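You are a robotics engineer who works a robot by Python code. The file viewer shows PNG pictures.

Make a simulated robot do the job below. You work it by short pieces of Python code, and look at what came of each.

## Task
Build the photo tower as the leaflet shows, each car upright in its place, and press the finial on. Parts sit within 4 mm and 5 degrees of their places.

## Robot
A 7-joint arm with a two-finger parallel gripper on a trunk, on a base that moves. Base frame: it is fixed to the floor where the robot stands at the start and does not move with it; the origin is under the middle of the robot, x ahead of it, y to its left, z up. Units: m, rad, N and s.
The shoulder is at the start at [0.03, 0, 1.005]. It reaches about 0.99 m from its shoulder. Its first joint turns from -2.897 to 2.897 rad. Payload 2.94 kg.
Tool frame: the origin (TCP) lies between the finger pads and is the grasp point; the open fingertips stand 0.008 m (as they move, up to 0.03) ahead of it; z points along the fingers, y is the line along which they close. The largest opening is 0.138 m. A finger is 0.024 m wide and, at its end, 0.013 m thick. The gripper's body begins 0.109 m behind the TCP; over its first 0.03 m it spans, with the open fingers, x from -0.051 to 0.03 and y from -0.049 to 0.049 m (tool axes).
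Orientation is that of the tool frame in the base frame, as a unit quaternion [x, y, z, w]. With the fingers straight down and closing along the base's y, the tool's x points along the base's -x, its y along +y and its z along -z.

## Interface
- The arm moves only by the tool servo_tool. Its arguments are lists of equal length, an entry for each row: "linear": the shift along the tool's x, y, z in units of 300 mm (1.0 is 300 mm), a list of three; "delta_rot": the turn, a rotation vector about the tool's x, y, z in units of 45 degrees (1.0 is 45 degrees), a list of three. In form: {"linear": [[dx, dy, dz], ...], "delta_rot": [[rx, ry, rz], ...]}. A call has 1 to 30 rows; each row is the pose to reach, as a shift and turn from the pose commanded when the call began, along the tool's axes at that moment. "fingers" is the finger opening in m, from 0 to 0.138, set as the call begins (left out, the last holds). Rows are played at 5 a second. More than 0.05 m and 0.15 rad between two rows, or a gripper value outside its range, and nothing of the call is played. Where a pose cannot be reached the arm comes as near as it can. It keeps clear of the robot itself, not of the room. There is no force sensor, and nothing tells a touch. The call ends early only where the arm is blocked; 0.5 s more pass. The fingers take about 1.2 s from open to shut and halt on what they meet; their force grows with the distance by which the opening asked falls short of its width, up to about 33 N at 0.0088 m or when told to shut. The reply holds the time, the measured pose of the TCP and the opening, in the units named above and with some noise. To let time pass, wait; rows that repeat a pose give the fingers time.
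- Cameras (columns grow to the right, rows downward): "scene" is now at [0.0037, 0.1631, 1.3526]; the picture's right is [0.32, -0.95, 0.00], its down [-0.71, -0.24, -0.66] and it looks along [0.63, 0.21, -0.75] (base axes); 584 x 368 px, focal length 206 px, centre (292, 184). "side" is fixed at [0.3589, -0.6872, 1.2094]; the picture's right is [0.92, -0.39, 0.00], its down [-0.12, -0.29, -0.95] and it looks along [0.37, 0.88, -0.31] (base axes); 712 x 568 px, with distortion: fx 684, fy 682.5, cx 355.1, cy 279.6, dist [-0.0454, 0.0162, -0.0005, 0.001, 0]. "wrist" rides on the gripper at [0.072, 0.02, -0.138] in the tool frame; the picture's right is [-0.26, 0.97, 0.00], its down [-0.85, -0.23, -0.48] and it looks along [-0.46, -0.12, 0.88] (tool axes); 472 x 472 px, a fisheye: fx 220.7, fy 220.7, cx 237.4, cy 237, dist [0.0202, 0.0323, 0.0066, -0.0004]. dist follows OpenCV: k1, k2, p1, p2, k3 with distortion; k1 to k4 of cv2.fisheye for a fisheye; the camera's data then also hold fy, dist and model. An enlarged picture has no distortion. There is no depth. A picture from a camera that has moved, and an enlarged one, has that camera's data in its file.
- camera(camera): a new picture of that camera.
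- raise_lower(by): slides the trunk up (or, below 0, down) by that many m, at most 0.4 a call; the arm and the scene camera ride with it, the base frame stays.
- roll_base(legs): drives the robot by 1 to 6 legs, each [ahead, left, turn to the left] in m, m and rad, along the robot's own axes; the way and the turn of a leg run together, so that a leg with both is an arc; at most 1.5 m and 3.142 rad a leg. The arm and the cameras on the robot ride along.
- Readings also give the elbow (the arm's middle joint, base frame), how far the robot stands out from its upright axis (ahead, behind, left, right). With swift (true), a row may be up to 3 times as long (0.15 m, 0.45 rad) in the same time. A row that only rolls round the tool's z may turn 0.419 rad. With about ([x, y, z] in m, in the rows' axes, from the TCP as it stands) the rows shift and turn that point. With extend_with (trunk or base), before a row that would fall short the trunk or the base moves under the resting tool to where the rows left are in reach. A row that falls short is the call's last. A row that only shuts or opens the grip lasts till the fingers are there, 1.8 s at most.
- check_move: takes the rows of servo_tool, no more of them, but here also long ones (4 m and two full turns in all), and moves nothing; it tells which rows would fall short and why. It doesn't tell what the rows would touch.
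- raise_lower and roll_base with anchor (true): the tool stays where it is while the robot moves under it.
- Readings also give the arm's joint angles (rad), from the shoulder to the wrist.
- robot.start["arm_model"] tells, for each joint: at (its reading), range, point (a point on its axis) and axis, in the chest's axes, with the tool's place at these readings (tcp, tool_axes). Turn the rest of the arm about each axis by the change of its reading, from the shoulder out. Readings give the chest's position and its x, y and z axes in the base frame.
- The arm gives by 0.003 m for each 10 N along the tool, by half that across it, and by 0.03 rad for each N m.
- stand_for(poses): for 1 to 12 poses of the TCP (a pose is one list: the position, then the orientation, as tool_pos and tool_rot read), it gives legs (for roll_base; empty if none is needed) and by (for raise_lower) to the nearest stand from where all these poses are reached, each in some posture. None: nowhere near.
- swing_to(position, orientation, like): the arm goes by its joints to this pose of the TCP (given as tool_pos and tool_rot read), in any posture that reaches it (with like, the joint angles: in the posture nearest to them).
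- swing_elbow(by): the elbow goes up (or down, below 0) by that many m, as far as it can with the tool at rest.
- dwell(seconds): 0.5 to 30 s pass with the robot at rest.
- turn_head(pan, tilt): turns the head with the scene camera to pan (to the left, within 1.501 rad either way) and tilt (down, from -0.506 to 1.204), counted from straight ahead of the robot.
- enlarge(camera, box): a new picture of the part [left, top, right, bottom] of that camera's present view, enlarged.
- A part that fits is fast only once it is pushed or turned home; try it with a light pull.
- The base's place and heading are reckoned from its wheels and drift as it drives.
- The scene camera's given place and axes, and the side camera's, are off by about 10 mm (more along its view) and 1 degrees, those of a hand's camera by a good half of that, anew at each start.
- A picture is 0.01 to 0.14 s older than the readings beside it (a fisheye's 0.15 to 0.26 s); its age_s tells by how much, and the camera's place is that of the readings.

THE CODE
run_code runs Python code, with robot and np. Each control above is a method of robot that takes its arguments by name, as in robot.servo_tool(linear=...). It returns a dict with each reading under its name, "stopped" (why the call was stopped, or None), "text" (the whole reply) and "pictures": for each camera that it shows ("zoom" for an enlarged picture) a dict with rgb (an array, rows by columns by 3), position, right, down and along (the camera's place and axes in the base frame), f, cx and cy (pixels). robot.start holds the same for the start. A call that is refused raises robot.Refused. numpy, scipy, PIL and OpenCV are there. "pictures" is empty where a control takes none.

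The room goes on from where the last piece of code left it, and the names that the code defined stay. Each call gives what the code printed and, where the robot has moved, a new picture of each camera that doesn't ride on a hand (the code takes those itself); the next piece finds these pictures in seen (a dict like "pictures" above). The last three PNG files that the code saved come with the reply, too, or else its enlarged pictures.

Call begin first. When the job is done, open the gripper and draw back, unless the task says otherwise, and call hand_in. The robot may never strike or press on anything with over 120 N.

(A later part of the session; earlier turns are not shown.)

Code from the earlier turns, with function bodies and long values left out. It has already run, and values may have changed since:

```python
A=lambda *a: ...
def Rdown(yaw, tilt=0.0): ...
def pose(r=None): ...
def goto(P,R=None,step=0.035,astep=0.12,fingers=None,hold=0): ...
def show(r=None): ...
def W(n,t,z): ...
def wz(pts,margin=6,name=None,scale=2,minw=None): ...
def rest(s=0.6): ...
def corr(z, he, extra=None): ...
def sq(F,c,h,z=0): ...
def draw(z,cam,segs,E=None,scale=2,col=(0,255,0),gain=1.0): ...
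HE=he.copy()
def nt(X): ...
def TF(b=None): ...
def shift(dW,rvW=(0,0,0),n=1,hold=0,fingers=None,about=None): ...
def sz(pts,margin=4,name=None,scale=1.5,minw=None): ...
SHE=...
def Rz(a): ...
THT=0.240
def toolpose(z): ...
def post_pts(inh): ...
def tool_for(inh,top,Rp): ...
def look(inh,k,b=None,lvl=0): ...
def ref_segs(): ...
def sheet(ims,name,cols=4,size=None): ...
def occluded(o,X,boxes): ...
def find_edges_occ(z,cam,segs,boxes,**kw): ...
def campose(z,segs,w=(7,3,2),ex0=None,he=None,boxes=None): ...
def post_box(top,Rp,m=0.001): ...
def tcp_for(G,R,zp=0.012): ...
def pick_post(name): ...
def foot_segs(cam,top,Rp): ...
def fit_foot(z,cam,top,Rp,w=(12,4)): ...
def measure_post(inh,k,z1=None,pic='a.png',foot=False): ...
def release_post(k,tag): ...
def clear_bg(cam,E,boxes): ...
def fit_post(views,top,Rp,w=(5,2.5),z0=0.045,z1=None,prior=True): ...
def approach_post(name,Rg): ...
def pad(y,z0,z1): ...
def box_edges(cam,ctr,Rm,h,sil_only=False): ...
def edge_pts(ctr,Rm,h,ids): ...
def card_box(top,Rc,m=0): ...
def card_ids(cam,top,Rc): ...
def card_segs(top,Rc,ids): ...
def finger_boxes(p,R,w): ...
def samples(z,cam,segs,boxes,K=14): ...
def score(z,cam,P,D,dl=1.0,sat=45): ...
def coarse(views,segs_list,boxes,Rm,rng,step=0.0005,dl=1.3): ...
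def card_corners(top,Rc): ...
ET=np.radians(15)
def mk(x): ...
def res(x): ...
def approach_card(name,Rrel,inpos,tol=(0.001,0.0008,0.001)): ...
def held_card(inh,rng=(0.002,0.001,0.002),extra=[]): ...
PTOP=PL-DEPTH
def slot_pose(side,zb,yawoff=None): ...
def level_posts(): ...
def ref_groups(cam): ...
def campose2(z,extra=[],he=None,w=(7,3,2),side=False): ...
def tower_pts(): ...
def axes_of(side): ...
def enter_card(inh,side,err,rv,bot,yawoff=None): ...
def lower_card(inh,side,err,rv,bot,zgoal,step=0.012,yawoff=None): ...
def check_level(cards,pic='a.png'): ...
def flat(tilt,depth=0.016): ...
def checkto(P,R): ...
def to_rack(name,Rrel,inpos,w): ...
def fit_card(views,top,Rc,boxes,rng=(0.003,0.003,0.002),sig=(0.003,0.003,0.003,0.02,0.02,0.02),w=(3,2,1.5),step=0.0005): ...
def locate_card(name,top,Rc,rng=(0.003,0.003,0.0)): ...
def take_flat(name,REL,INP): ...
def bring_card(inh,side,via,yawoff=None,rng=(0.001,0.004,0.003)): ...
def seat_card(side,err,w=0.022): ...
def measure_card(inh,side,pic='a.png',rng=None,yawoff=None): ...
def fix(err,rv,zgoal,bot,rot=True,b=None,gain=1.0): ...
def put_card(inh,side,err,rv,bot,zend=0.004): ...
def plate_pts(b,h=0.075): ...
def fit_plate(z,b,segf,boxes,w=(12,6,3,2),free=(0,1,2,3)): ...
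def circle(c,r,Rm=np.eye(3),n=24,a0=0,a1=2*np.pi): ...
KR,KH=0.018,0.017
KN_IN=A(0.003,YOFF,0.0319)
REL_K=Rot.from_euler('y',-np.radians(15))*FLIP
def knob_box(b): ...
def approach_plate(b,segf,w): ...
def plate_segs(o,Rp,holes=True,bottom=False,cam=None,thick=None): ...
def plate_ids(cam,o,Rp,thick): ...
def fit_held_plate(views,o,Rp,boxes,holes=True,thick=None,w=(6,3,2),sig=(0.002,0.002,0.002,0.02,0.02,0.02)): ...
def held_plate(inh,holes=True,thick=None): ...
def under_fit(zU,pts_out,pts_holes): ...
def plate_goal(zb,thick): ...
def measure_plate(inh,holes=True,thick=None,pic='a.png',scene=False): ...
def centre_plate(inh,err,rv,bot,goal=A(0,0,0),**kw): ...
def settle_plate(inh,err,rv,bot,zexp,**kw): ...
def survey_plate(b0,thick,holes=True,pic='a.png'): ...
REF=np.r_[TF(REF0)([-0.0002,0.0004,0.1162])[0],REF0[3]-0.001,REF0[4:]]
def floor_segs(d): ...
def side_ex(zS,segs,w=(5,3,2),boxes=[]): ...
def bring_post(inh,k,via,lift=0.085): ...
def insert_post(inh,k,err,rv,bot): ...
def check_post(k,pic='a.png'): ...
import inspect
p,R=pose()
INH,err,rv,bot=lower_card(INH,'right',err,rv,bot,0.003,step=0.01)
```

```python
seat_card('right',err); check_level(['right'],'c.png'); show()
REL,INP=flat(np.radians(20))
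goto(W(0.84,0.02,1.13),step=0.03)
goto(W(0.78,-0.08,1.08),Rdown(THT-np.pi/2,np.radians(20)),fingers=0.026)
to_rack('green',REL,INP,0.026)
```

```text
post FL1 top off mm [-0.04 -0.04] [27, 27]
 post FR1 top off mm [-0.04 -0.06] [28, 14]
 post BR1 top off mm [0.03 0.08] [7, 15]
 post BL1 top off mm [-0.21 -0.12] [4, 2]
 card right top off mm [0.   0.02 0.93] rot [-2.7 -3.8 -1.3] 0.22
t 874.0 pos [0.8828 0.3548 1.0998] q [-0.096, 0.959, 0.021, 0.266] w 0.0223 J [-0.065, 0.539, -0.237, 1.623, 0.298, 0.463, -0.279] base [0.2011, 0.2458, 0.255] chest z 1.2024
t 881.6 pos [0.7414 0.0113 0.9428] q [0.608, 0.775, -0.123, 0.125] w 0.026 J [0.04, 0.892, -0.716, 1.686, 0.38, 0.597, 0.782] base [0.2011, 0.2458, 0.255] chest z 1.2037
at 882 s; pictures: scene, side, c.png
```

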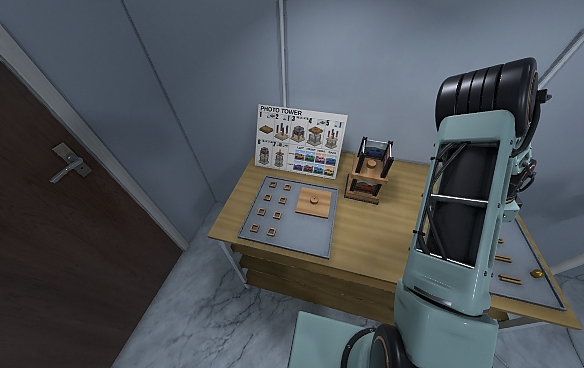

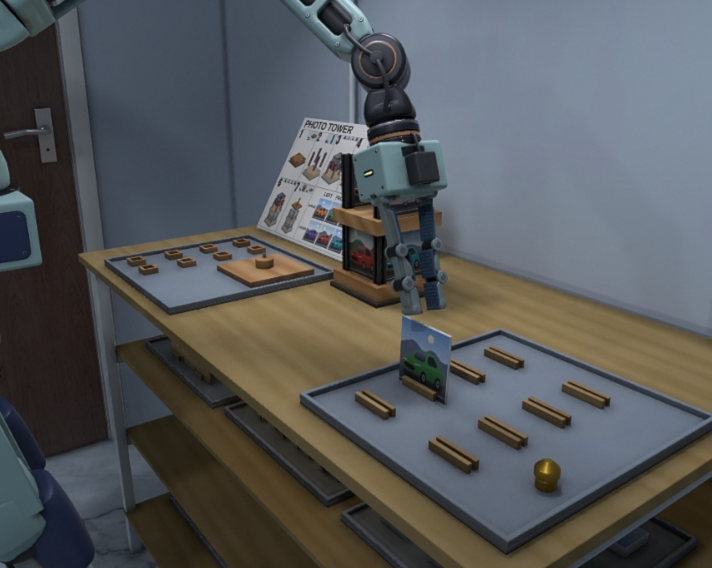

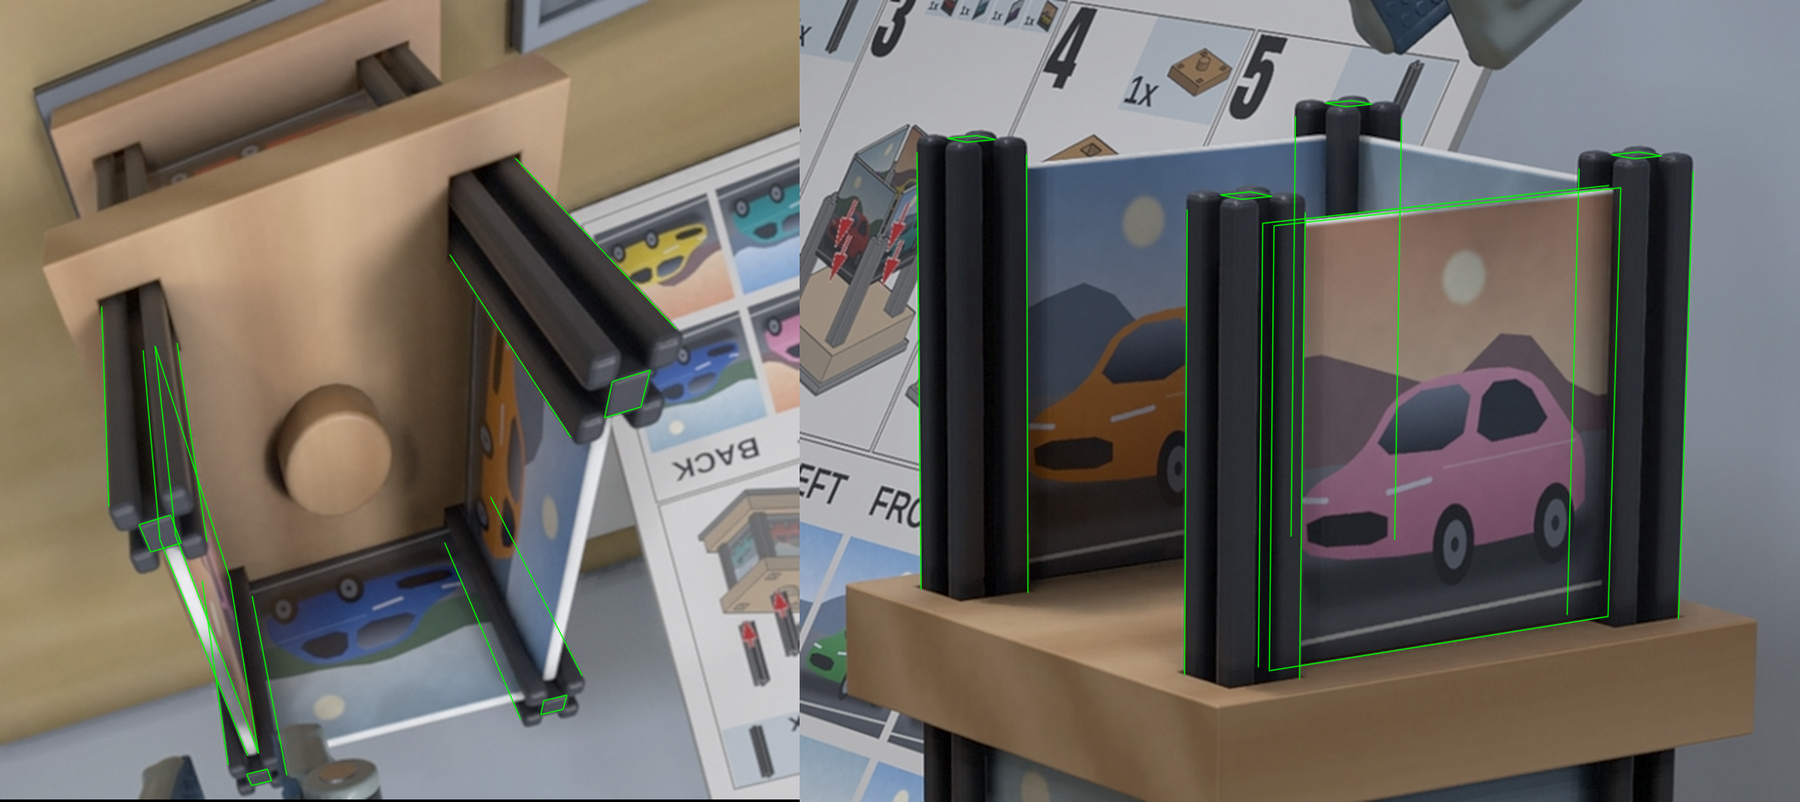

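```python
INH=take_flat('green',REL,INP)
Pw,Rw=tool_for(INH,*slot_pose('front',PTOP+0.015))
print(nt(Pw),Rw.as_quat()); print(checkto(Pw+[0,0,0.015],Rw)); show()
```

```text
card green [ 0.7283 -0.1733  0.8984] rot [ 0.1 44.8 -3.3] fit 0.86
 card green [ 0.7277 -0.1733  0.8984] rot [ 0.1 39.2 -3.8] fit 0.2
err [ 1.4   0.49 -2.11] [-2.9  1.7 -2.9]
 card green [ 0.728  -0.1733  0.8984] rot [ 0.1 45.5 -2.3] fit 0.58
err [-0.34 -1.85 -0.23] [-5.1  8.  -0.2]
 card green [ 0.7279 -0.1733  0.8984] rot [ 0.1 45.7 -1.7] fit 0.64
err [0.28 0.88 0.52] [-3.9  8.4 -0.9]
width 0.0042
in hand [-4.8212  1.0033 -0.8332] [-0.  -5.4 -0.5] 0.18597518532022406
[0.9007 0.1857 1.1509] [ 0.6257  0.7607 -0.1083  0.1346]
every row is in reach
t 890.2 pos [0.7489 0.0108 0.935 ] q [0.605, 0.777, -0.122, 0.125] w 0.0042 J [0.054, 0.915, -0.7, 1.663, 0.382, 0.59, 0.782] base [0.2011, 0.2458, 0.255] chest z 1.2037
at 890 s; pictures: scene, side, b.png
```

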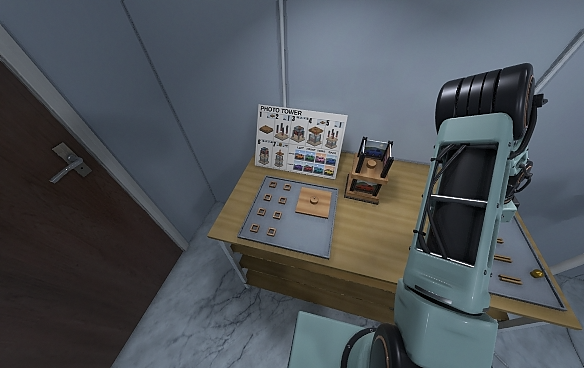

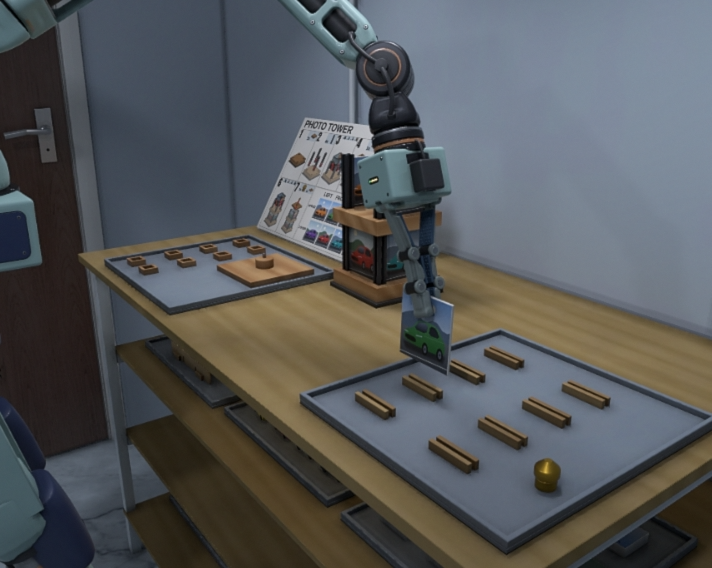

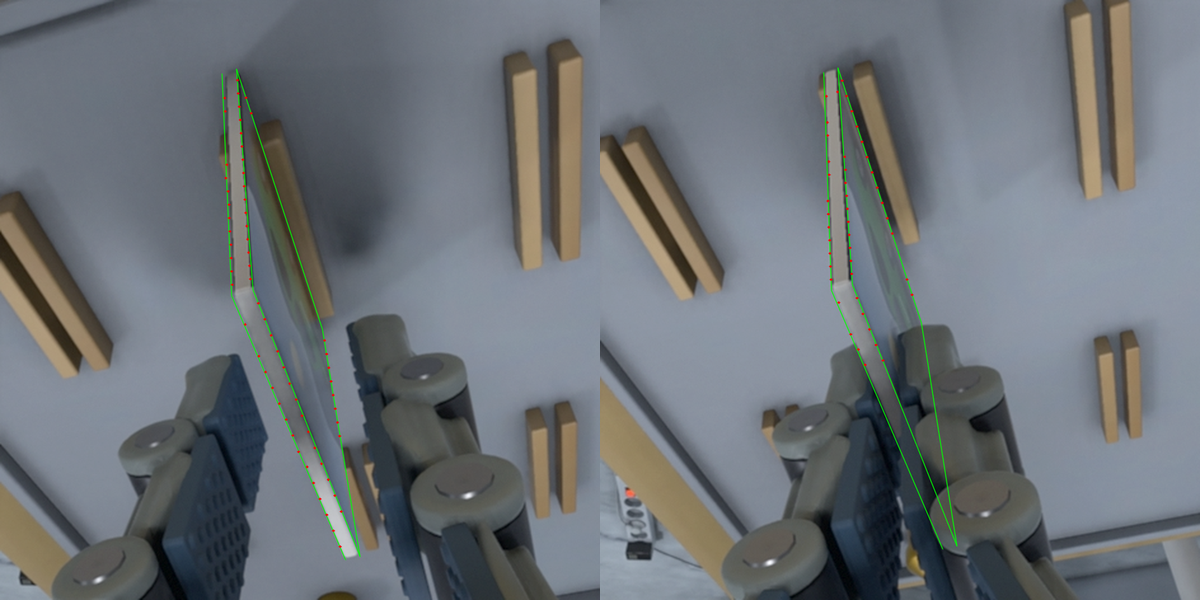

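```python
INH,err,rv,bot=bring_card(INH,'front',[W(0.79,0.0,1.175)])
```

```text
t 897.2 pos [0.8269 0.4013 1.1523] q [0.626, 0.761, -0.106, 0.134] w 0.0042 J [-0.499, 0.899, -0.843, 0.974, 0.284, 1.454, 1.503] base [0.2011, 0.2458, 0.255] chest z 1.2023
 bottom mm [ -1.57   2.97 112.98] rot [ 5.1 -6.3 -3.1] fit 0.07 0.12 0.13 42 slip [-0.2 -0.2  1.8]
 bottom mm [ -1.57   2.9  112.97] rot [ 4.8 -6.4 -3. ] fit 0.07 0.13 0.16 42 slip [-0. -0.  0.]
at 897 s; pictures: scene, side, a.png
```

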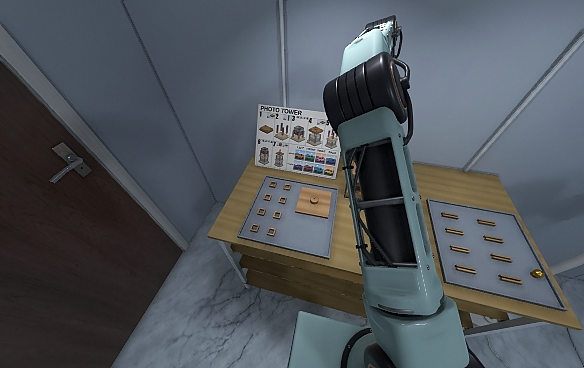

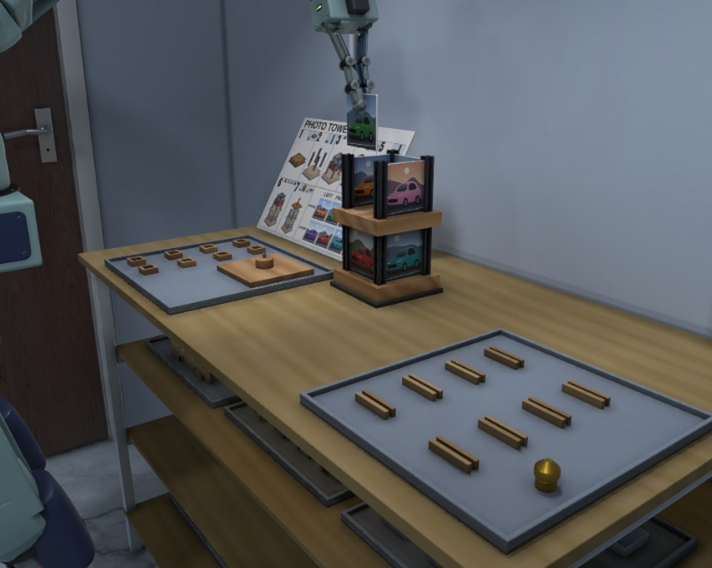

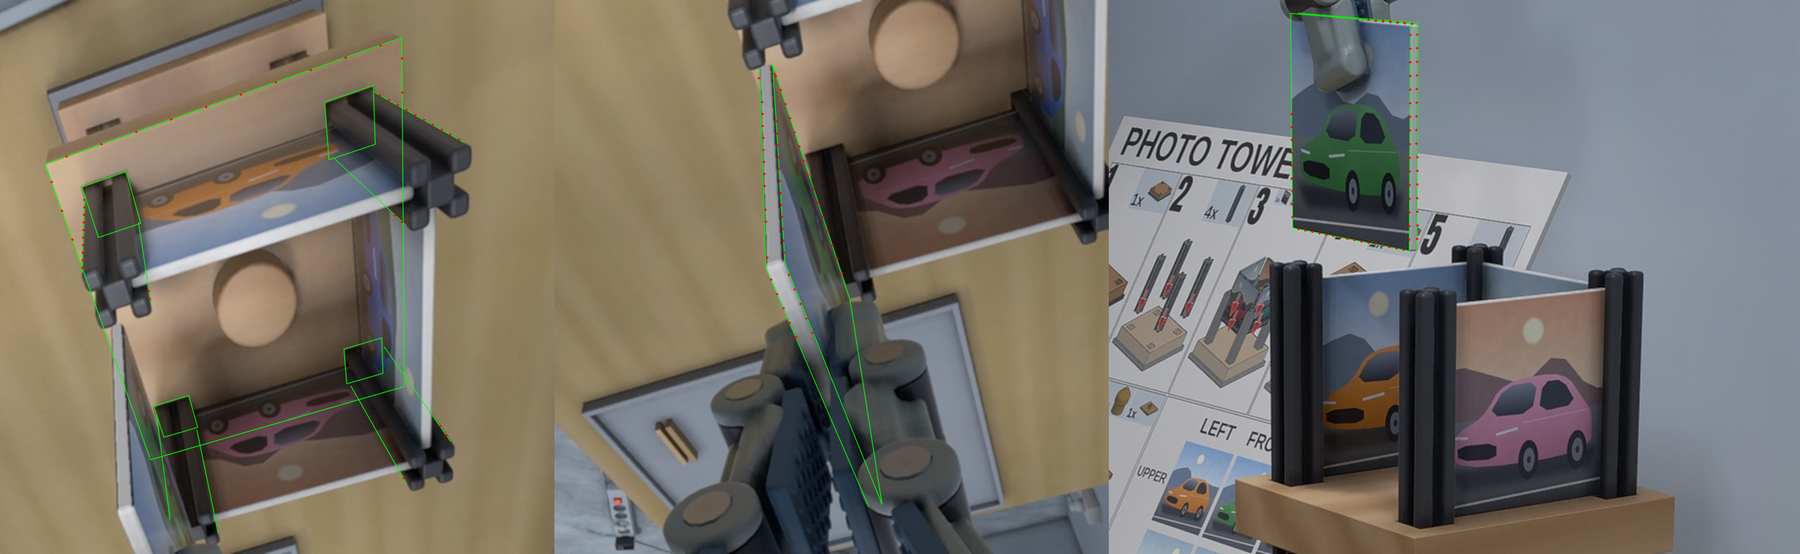

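```python
INH,err,rv,bot=put_card(INH,'front',err,rv,bot)
show()
```

```text
bottom mm [  1.33  -0.23 102.83] rot [-5.7 -0.5  6.4] fit 0.06 0.12 0.15 42 slip [0.  0.  0.1]
 bottom mm [ 0.11 -0.02 99.12] rot [ 1.6  2.1 -2.7] fit 0.05 0.11 0.23 42 slip [-0.1 -0.  -0.1]
 bottom mm [-0.14  0.98 94.84] rot [ 5.5  0.7 -4.6] fit 0.06 0.1 0.19 42 slip [-0.1 -0.2  0.1]
 bottom mm [-0.38 -0.43 87.16] rot [ 5.8  0.4 -3.1] fit 0.08 0.14 0.14 41 slip [-0.   0.1  0. ]
 bottom mm [-0.59  1.36 77.38] rot [ 4.1  4.1 -5.8] fit 0.07 0.2 0.26 42 slip [ 0.8  0.1 -0.7]
 bottom mm [-0.56 -0.46 61.48] rot [ 0.3  1.3 -5.7] fit 0.12 0.13 0.63 42 slip [-0.3  0.   0.1]
 bottom mm [-0.34 -0.74 47.69] rot [ 1.  -0.2 -5.8] fit 0.09 0.11 0.69 41 slip [-0.1 -0.   0.3]
 bottom mm [-1.03 -0.16 32.08] rot [11.1 13.4 -7.7] fit 0.13 0.27 0.39 40 slip [ 0.1 -0.1 -0. ]
 bottom mm [-0.98  0.13 17.36] rot [11.7  9.8 -8.9] fit 0.1 0.18 0.4 36 slip [ 0.1 -0.   0.3]
 bottom mm [-0.92  1.47  1.19] rot [ 3.4  1.6 -6.4] fit 0.04 0.13 0.41 38 slip [ 0.2 -0.1  0.6]
t 915.6 pos [0.8291 0.3984 1.0415] q [0.626, 0.761, -0.11, 0.132] w 0.0042 J [-0.527, 1.009, -0.82, 1.127, 0.342, 1.236, 1.515] base [0.2011, 0.2458, 0.255] chest z 1.2031
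at 916 s; pictures: scene, side, a.png
```

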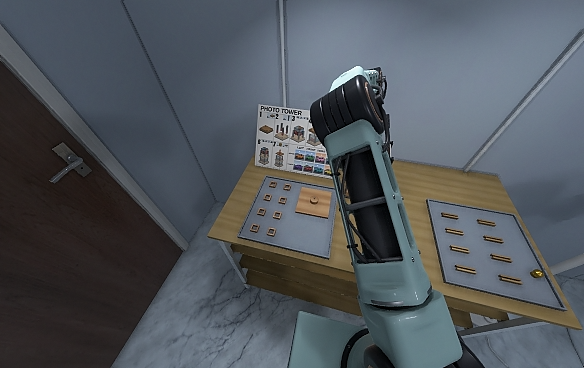

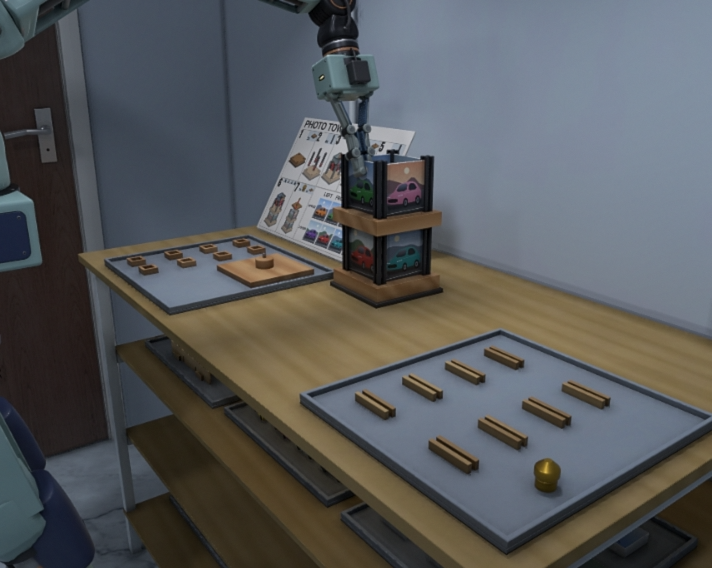

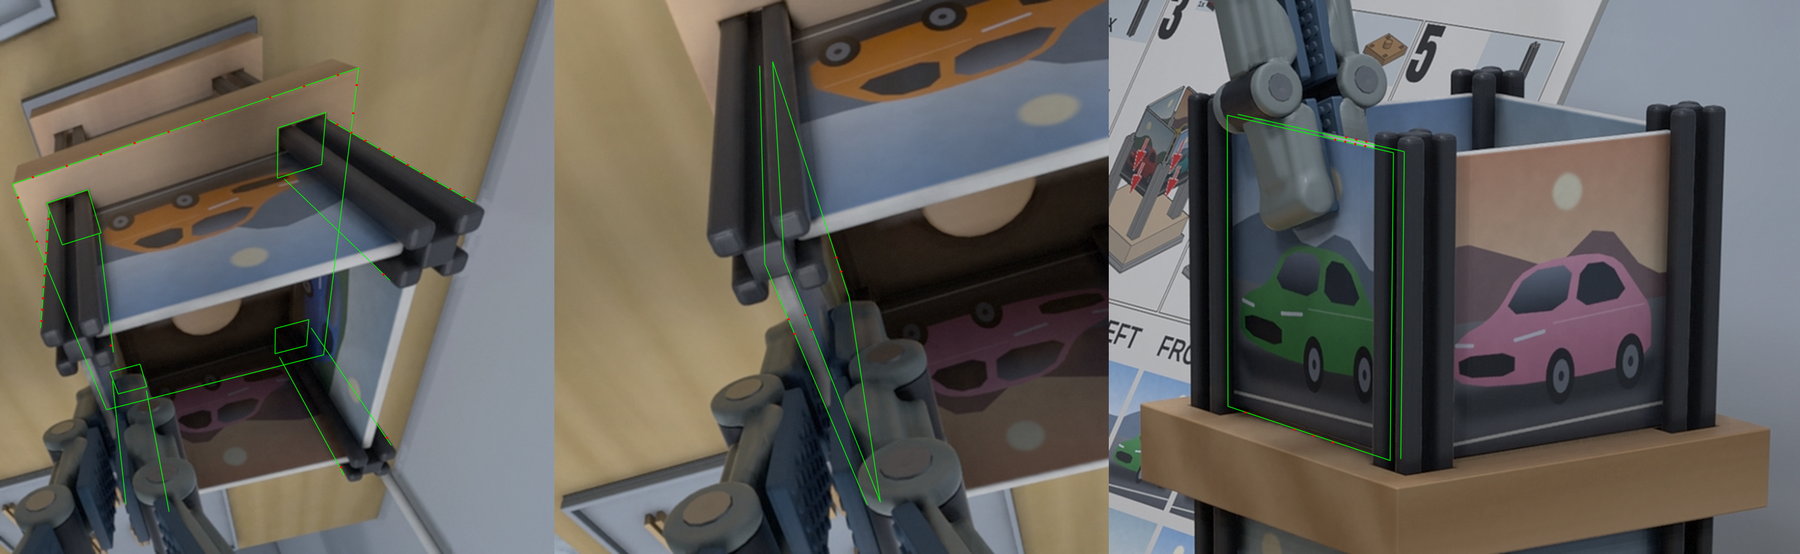

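```python
seat_card('front',err); shift(A(0,0,0.05),n=3); rest(0.5); check_level(['front','left','back','right'],'c.png'); show()
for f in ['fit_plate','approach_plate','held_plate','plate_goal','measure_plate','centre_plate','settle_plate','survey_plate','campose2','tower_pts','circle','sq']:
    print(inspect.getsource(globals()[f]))
print(KR,KH,KN_IN,REL_K.as_quat(),REF)
```

```text
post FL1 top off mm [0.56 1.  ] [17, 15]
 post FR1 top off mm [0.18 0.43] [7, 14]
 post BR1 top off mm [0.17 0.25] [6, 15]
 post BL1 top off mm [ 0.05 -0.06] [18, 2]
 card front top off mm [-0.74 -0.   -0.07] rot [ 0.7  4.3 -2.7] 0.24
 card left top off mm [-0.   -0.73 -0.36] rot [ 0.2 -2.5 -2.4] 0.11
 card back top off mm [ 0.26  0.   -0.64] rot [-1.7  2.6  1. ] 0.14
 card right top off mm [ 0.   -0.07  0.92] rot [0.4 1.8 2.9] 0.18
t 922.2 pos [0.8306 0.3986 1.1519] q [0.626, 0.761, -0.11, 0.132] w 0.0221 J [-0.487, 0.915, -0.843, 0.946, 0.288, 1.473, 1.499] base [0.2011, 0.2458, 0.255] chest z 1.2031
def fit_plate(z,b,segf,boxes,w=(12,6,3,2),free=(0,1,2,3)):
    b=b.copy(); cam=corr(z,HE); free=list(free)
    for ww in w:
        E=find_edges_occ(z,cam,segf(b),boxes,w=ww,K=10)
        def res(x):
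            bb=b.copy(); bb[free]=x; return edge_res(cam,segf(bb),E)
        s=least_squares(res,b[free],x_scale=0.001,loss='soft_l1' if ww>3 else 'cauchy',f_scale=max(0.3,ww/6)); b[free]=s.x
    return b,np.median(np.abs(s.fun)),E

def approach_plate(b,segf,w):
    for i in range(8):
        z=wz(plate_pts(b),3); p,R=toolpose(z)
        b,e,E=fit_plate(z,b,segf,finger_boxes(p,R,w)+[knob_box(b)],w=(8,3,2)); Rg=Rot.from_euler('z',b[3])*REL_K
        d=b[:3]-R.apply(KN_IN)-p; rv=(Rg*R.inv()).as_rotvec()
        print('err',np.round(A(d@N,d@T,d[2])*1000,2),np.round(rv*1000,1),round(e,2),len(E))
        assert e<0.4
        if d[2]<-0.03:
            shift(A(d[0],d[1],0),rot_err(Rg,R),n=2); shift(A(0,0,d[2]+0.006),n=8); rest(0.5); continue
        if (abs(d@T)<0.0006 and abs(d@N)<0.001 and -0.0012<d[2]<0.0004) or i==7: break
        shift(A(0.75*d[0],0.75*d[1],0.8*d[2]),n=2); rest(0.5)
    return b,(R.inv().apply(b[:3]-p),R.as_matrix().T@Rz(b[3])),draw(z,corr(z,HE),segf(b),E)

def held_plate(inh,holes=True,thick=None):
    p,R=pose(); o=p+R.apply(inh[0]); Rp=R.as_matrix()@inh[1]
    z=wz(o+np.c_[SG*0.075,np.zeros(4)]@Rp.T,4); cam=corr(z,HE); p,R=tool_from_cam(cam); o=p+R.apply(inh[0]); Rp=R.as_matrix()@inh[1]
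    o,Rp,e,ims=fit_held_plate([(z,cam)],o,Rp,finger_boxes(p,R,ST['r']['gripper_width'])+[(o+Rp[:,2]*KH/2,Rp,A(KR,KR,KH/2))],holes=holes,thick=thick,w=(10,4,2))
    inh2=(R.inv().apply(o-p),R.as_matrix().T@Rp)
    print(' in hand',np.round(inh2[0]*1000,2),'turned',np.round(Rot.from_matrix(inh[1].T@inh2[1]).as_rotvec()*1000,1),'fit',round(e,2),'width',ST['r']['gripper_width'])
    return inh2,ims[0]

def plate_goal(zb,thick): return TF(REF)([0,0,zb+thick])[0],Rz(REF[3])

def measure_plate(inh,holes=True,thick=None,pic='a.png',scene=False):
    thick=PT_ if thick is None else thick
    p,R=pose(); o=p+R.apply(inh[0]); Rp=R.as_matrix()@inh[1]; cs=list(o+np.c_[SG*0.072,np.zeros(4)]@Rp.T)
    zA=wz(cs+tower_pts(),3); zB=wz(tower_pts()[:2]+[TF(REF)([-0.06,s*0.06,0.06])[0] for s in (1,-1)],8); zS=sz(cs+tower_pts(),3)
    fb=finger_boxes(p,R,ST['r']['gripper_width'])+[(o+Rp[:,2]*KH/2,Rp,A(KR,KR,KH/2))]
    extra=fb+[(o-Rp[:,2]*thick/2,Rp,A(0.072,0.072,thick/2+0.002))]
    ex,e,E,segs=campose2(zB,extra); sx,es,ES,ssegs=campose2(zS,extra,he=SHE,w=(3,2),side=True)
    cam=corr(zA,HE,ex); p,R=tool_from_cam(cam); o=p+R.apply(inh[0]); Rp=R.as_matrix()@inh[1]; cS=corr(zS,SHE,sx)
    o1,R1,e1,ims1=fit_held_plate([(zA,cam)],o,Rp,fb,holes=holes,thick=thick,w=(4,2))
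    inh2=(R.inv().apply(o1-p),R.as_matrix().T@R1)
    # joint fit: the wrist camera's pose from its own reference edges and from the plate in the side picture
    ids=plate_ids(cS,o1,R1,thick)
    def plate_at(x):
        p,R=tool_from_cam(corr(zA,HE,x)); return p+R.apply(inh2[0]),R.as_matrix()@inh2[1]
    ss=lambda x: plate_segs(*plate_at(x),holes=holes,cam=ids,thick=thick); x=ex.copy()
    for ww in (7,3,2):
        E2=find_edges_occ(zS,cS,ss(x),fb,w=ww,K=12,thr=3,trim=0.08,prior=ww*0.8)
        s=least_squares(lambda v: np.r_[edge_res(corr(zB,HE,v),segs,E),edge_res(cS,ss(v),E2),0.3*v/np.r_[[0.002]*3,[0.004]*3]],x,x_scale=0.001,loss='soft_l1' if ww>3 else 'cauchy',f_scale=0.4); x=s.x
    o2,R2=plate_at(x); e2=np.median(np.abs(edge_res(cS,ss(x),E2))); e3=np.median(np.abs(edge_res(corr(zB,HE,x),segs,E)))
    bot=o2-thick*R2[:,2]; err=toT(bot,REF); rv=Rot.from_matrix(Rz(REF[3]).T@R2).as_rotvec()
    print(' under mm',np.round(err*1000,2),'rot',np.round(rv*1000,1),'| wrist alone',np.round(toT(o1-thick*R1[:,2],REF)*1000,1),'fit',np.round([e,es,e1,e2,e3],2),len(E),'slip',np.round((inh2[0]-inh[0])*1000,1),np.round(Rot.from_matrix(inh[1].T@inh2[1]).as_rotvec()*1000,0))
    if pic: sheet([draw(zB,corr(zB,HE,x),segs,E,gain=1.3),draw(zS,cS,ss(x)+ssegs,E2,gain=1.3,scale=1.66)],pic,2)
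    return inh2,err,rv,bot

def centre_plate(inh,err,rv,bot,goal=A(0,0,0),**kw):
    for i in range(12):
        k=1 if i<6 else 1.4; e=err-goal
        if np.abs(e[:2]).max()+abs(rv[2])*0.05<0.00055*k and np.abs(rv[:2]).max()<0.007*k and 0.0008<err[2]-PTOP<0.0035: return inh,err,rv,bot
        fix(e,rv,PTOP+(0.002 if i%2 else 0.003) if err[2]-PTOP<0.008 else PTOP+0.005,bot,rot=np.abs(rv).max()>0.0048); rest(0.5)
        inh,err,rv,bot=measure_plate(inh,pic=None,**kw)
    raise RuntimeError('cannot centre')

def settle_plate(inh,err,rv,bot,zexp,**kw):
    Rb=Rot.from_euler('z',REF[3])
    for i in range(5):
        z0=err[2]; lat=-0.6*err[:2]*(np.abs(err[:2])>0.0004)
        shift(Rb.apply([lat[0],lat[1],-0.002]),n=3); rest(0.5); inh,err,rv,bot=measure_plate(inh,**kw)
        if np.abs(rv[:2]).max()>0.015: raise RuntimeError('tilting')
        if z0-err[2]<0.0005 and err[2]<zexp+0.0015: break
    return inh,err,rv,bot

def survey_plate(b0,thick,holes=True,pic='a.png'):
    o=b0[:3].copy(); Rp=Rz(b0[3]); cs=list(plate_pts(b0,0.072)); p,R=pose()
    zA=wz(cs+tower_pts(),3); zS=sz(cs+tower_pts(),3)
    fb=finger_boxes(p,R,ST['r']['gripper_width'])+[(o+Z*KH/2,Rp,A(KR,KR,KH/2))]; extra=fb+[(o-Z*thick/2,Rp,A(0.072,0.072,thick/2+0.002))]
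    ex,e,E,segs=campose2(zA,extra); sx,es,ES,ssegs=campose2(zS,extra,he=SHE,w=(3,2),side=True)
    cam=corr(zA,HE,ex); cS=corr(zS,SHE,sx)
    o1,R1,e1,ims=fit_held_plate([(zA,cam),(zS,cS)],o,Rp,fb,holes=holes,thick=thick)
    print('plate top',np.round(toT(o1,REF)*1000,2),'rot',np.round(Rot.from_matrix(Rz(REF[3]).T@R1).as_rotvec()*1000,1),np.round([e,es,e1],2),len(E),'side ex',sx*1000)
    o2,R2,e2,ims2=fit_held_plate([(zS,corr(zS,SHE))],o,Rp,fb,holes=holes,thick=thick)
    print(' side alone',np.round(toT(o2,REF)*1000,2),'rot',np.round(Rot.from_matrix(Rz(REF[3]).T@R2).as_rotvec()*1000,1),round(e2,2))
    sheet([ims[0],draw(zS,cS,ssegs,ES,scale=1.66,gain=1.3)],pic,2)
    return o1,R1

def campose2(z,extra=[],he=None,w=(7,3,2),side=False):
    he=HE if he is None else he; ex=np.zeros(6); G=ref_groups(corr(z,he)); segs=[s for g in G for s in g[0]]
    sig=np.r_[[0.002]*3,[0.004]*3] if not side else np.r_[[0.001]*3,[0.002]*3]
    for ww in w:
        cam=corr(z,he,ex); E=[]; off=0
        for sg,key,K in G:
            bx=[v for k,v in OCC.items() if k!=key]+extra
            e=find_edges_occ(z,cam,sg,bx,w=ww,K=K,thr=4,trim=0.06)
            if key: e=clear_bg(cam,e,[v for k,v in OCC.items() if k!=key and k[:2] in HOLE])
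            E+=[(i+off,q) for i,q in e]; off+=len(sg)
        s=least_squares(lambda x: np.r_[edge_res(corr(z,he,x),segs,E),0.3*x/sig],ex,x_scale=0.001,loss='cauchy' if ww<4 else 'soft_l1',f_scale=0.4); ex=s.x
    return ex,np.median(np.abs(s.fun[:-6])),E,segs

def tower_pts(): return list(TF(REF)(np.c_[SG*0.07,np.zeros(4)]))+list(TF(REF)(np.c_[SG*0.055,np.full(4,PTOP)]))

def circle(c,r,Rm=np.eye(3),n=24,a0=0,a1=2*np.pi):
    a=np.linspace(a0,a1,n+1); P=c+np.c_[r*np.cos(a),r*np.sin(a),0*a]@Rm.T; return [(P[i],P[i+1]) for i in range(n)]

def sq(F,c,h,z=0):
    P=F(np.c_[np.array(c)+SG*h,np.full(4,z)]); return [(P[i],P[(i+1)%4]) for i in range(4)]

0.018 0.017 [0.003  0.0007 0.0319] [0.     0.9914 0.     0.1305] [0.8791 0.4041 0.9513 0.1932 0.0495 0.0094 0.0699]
at 922 s; pictures: scene, side, c.png
```

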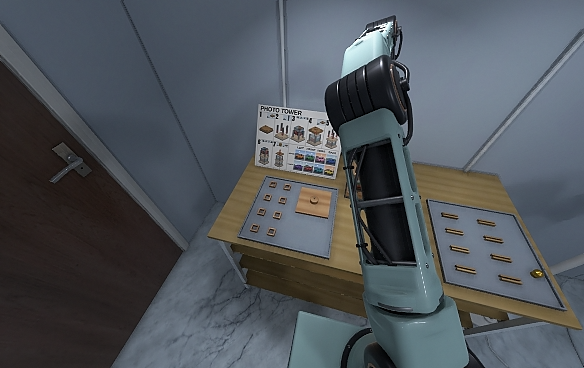

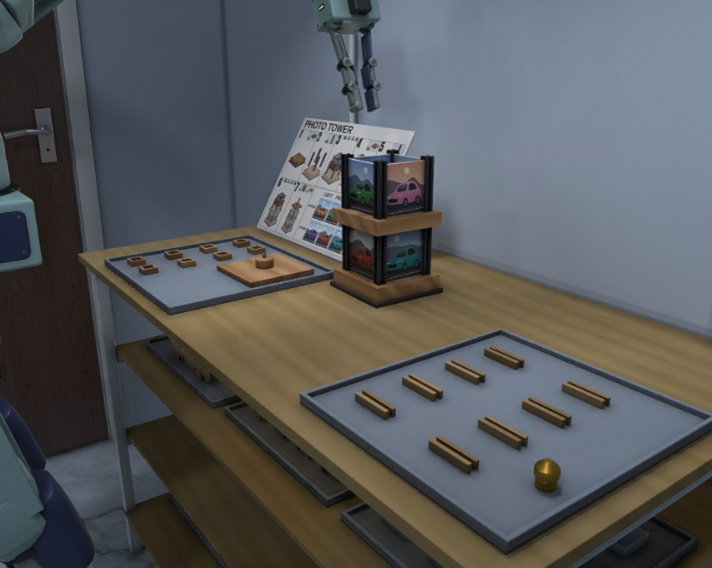

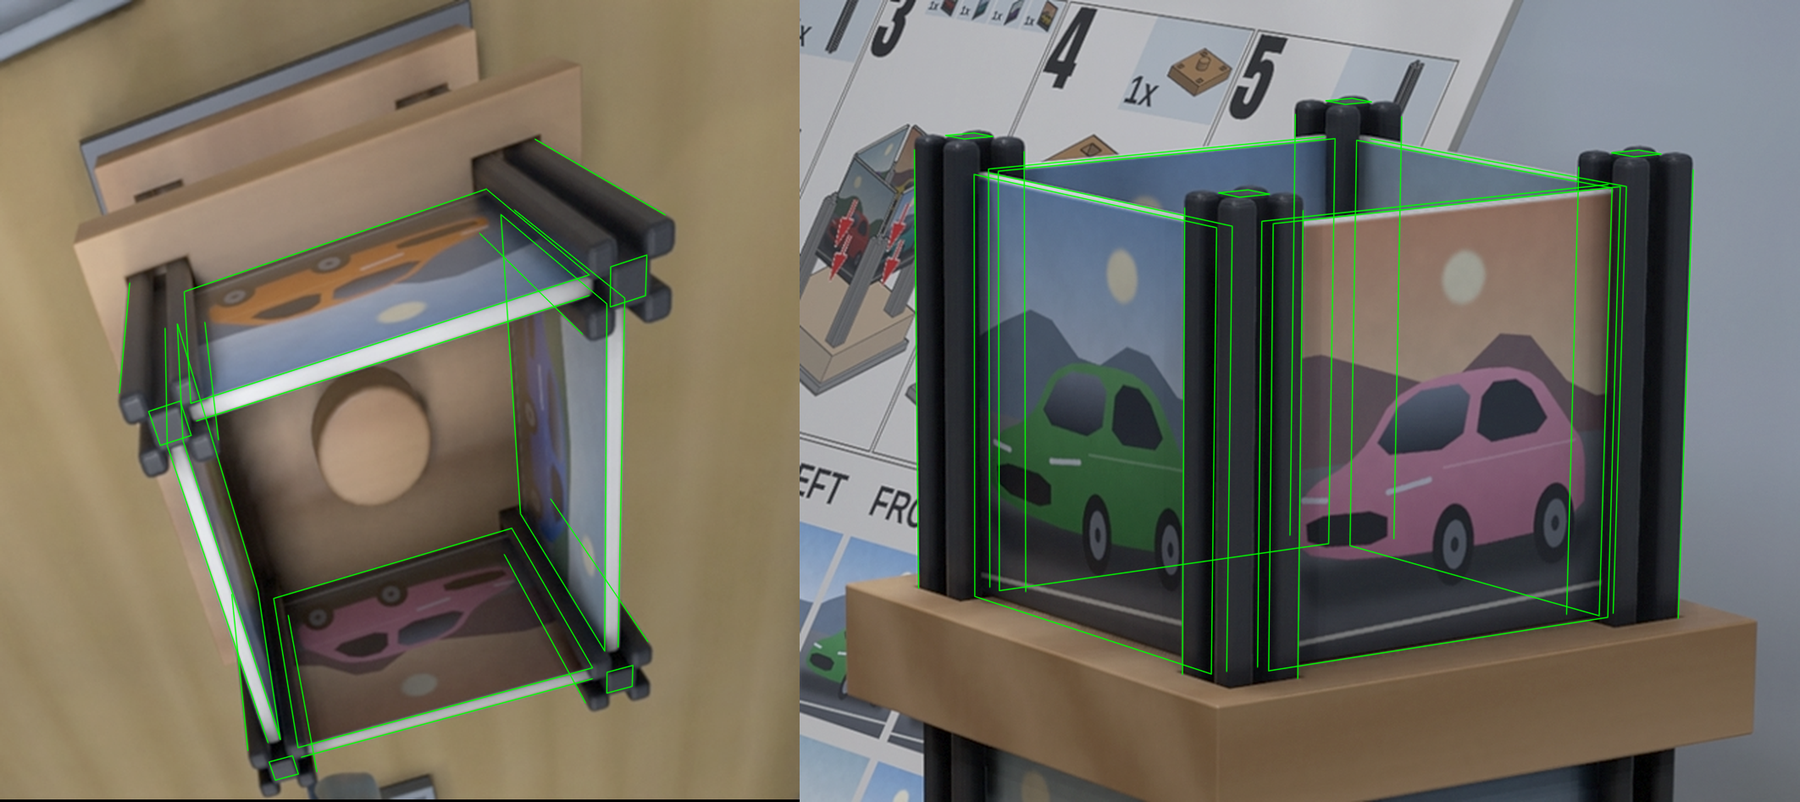

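```python
goto(W(0.80,0.22,1.15),Rdown(THT,ET),fingers=0.06)
goto(W(0.79,0.387,1.05)); goto(W(0.80,0.387,0.93)); rest(0.5); show()
ROOF=np.r_[W(0.811,0.387,0.822),0.235,0.0495,0.0094,0.0699]
z=wz(plate_pts(ROOF),3); zs=sz(list(plate_pts(ROOF))+[W(0.811,0.387,0.85)],3); zk=sz([W(0.811+a,0.387+b,c) for a in(-.025,.025) for b in (-.025,.025) for c in (0.82,0.855)],2)
sheet([z['rgb'],zs['rgb'],zk['rgb']],'a.png',3,size=600)
```

```text
t 928.8 pos [0.6776 0.5661 0.9324] q [-0.118, 0.984, 0.017, 0.129] w 0.06 J [-0.661, 0.709, -0.33, 1.843, 0.265, 0.389, 0.218] base [0.2011, 0.2458, 0.255] chest z 1.2026
at 929 s; pictures: scene, side, a.png
```

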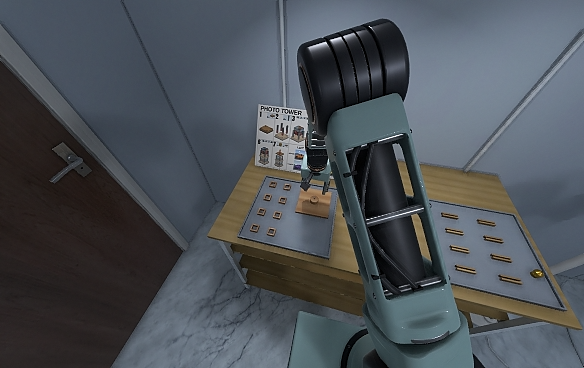

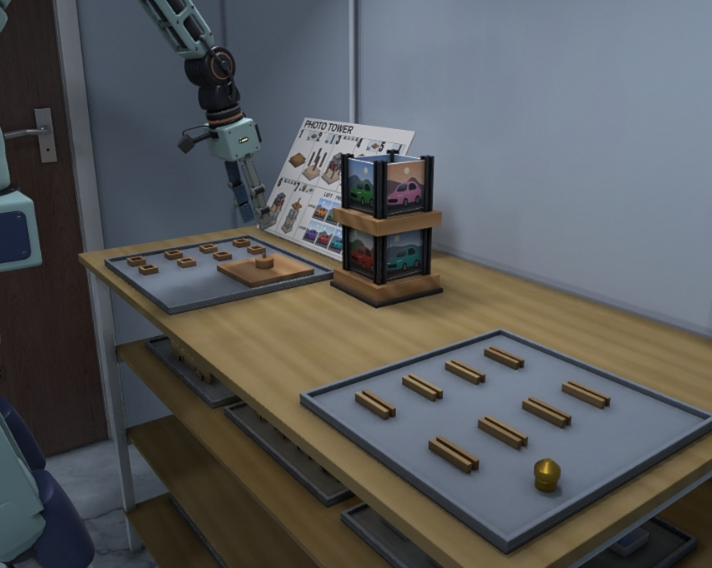

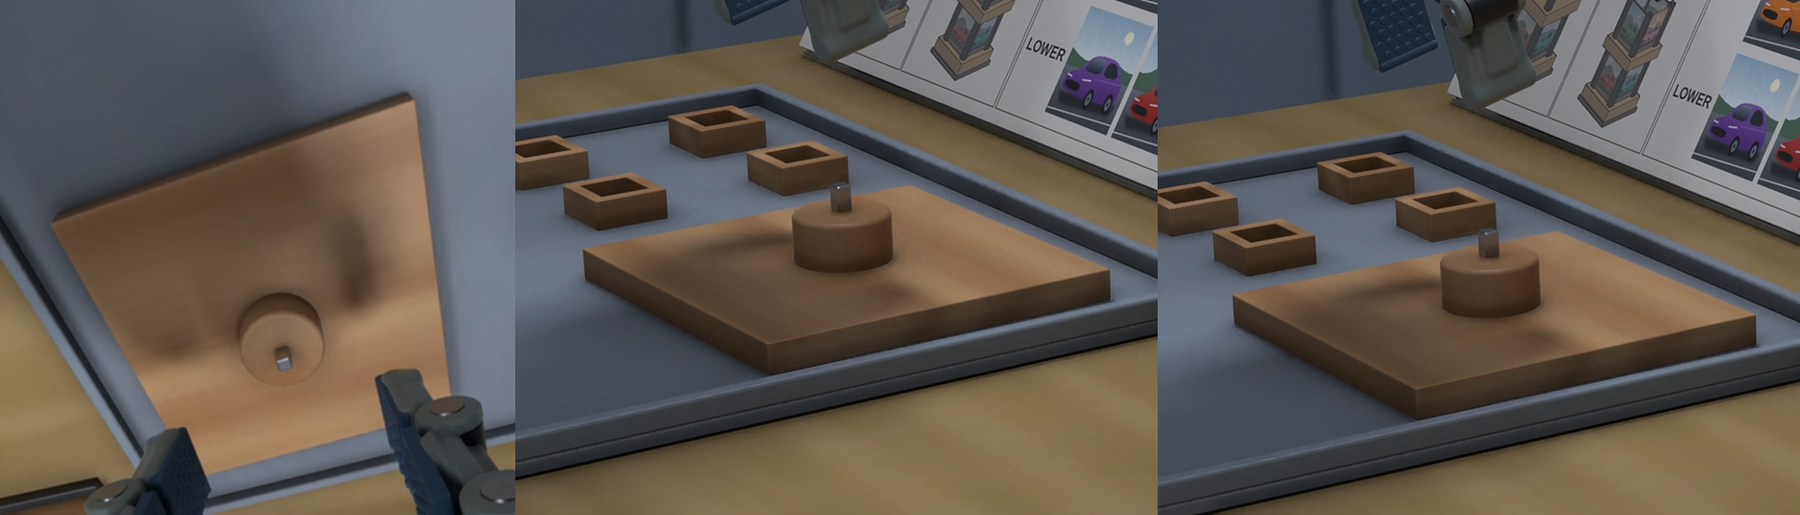

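```python
roof_segs=lambda b: sq(TF(b),[0,0],b[6])
p,R=toolpose(z)
ROOF,e,E=fit_plate(z,ROOF,roof_segs,finger_boxes(p,R,0.06)+[knob_box(ROOF)])
print(nt(ROOF[:3]),ROOF[3],e,len(E))
cam=corr(z,HE); cS=corr(zs,SHE)
RT=0.0125
def knob_segs(o,Rp,kr,kh,ph,pw,cam):
    F=lambda q: o+np.atleast_2d(q)@Rp.T
    s=circle(o+Rp[:,2]*kh,kr,Rp)+circle(o,kr,Rp)+sq(F,[0,0],pw,kh+ph)+sq(F,[0,0],pw,kh)
    return s
o=ROOF[:3]; Rp=Rz(ROOF[3])
zk=wz([o+A(a,b,c) for a in(-.02,.02) for b in (-.02,.02) for c in (0,0.03)],2); ck=corr(zk,HE)
o2,R2,e2,ims=fit_held_plate([(zs,cS)],o,Rp,[knob_box(ROOF)],holes=False,thick=RT,w=(10,4,2)); print(nt(o2),e2)
sheet([draw(z,cam,roof_segs(ROOF),E,gain=1.2),draw(zk,ck,knob_segs(o,Rp,0.018,0.017,0.010,0.0025,ck),gain=1.2),draw(zs,cS,plate_segs(o2,R2,False,cam=plate_ids(cS,o2,R2,RT),thick=RT)+knob_segs(o2,R2,0.018,0.017,0.010,0.0025,cS),scale=2.4,gain=1.3)],'a.png',2)
```

```text
[0.8128 0.3862 0.8198] 0.2517825245012527 0.17574035999715676 34
[0.8143 0.3861 0.8185] 0.1659690528552339
at 929 s; pictures: a.png
```

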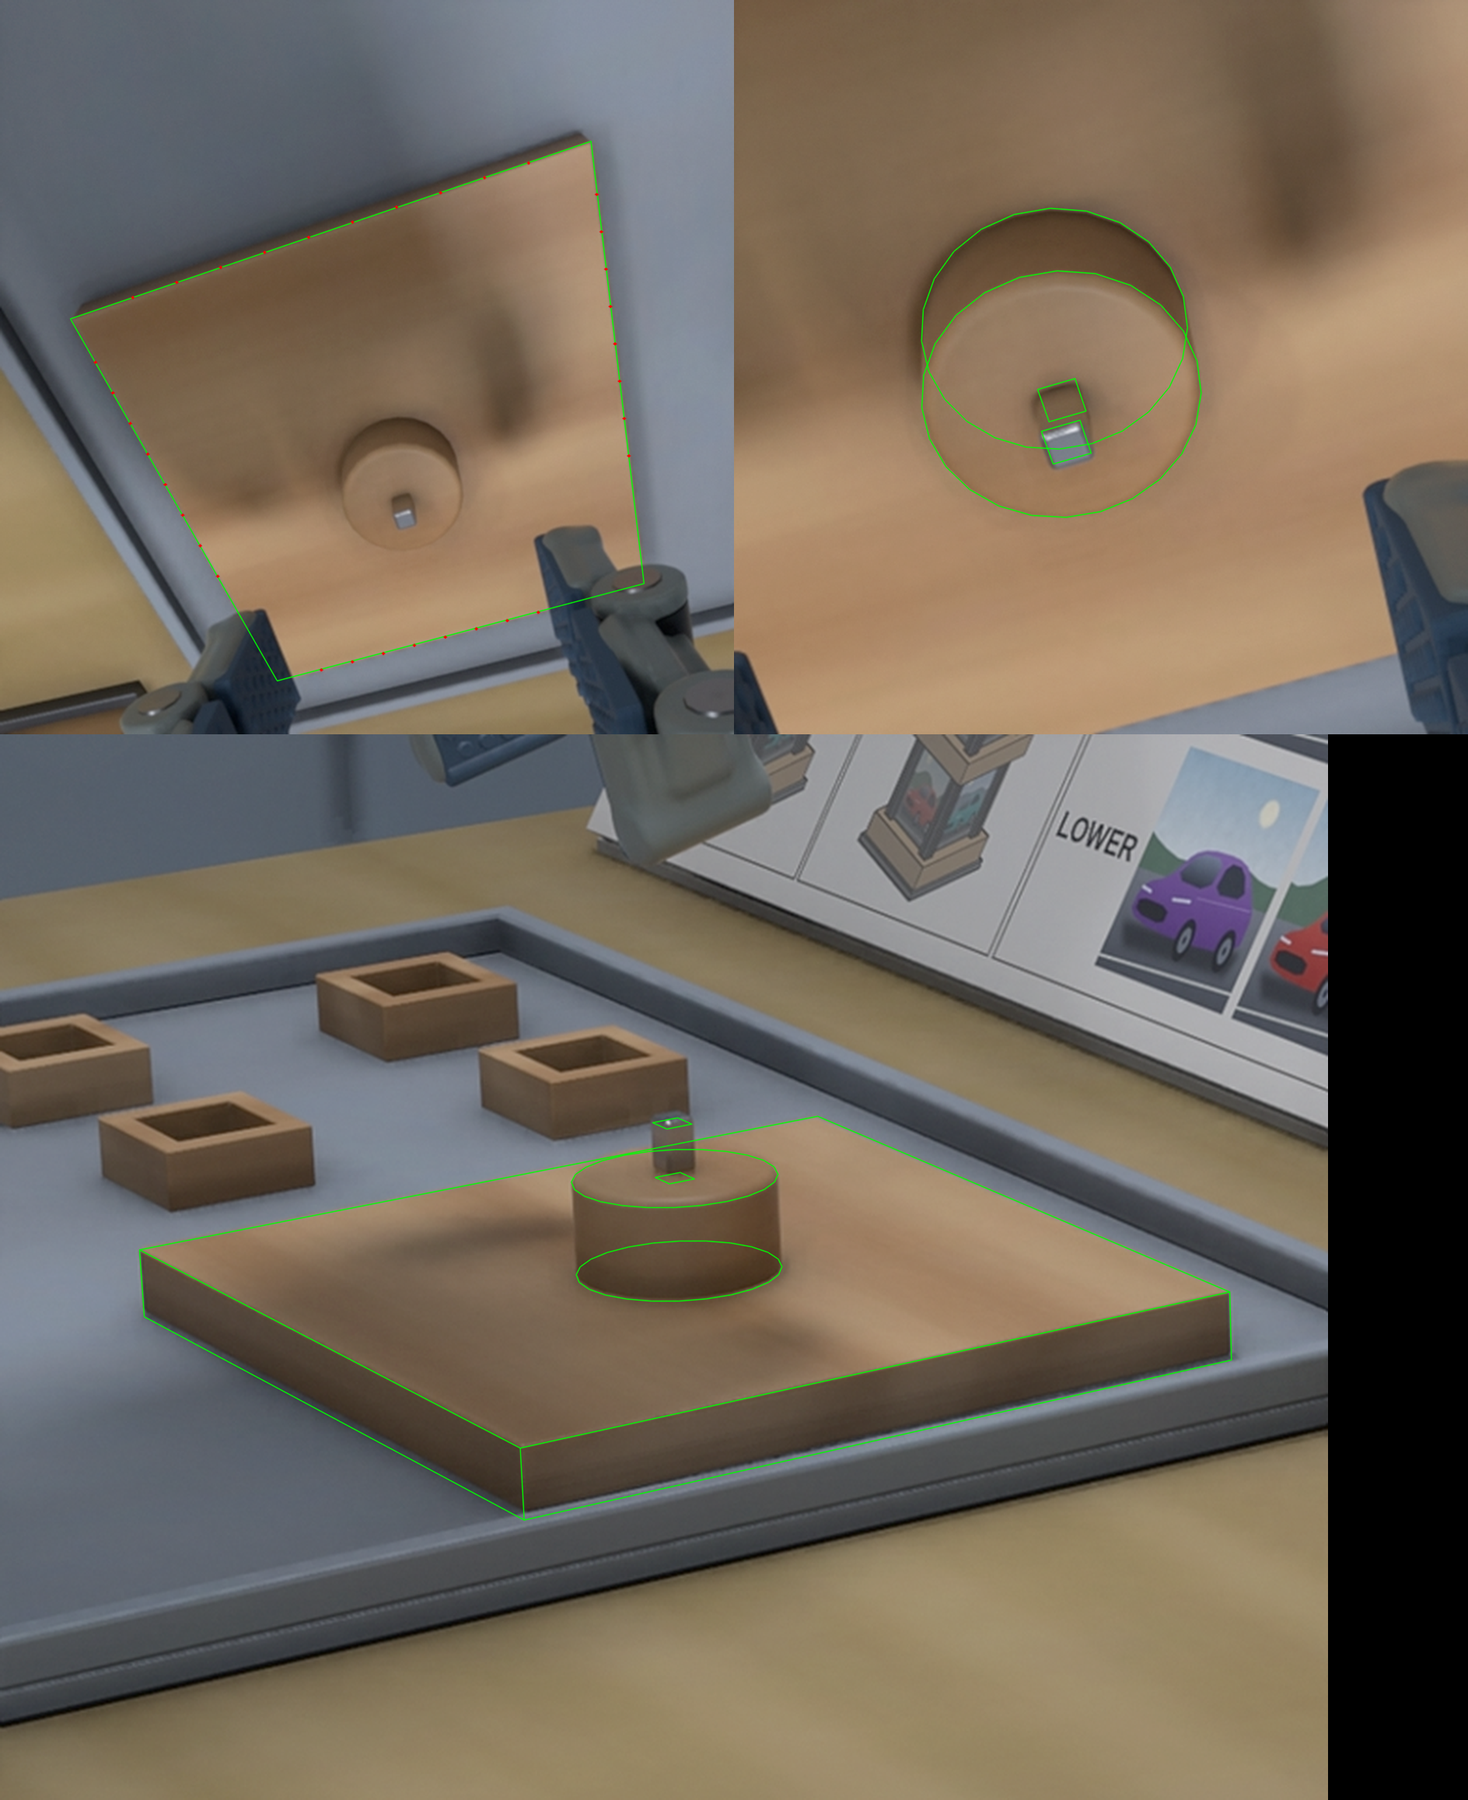

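```python
RT=0.012; KH=0.018
ROOF,INH,im=approach_plate(ROOF,roof_segs,0.06)
zs=sz(list(plate_pts(ROOF))+[W(0.811,0.387,0.87)],3)
sheet([im,zs['rgb']],'a.png',2,size=700); show(); print(INH)
```

```text
err [ 14.61  -1.26 -82.15] [-3.4 -2.9 16.2] 0.21 34
err [-1.5  -2.26 -5.36] [5.4 2.  3.5] 0.19 32
err [ 0.07 -0.47  0.11] [ 6.4 -0.1  3. ] 0.16 31
t 933.4 pos [0.6916 0.5707 0.8506] q [-0.125, 0.983, 0.012, 0.131] w 0.06 J [-0.588, 0.902, -0.251, 1.763, 0.286, 0.265, 0.19] base [0.2011, 0.2458, 0.255] chest z 1.2026
(array([0.0029, 0.0002, 0.0318]), array([[-0.9664,  0.0013, -0.2572],
       [ 0.003 ,  1.    , -0.0062],
       [ 0.2572, -0.0067, -0.9663]]))
at 933 s; pictures: scene, side, a.png
```

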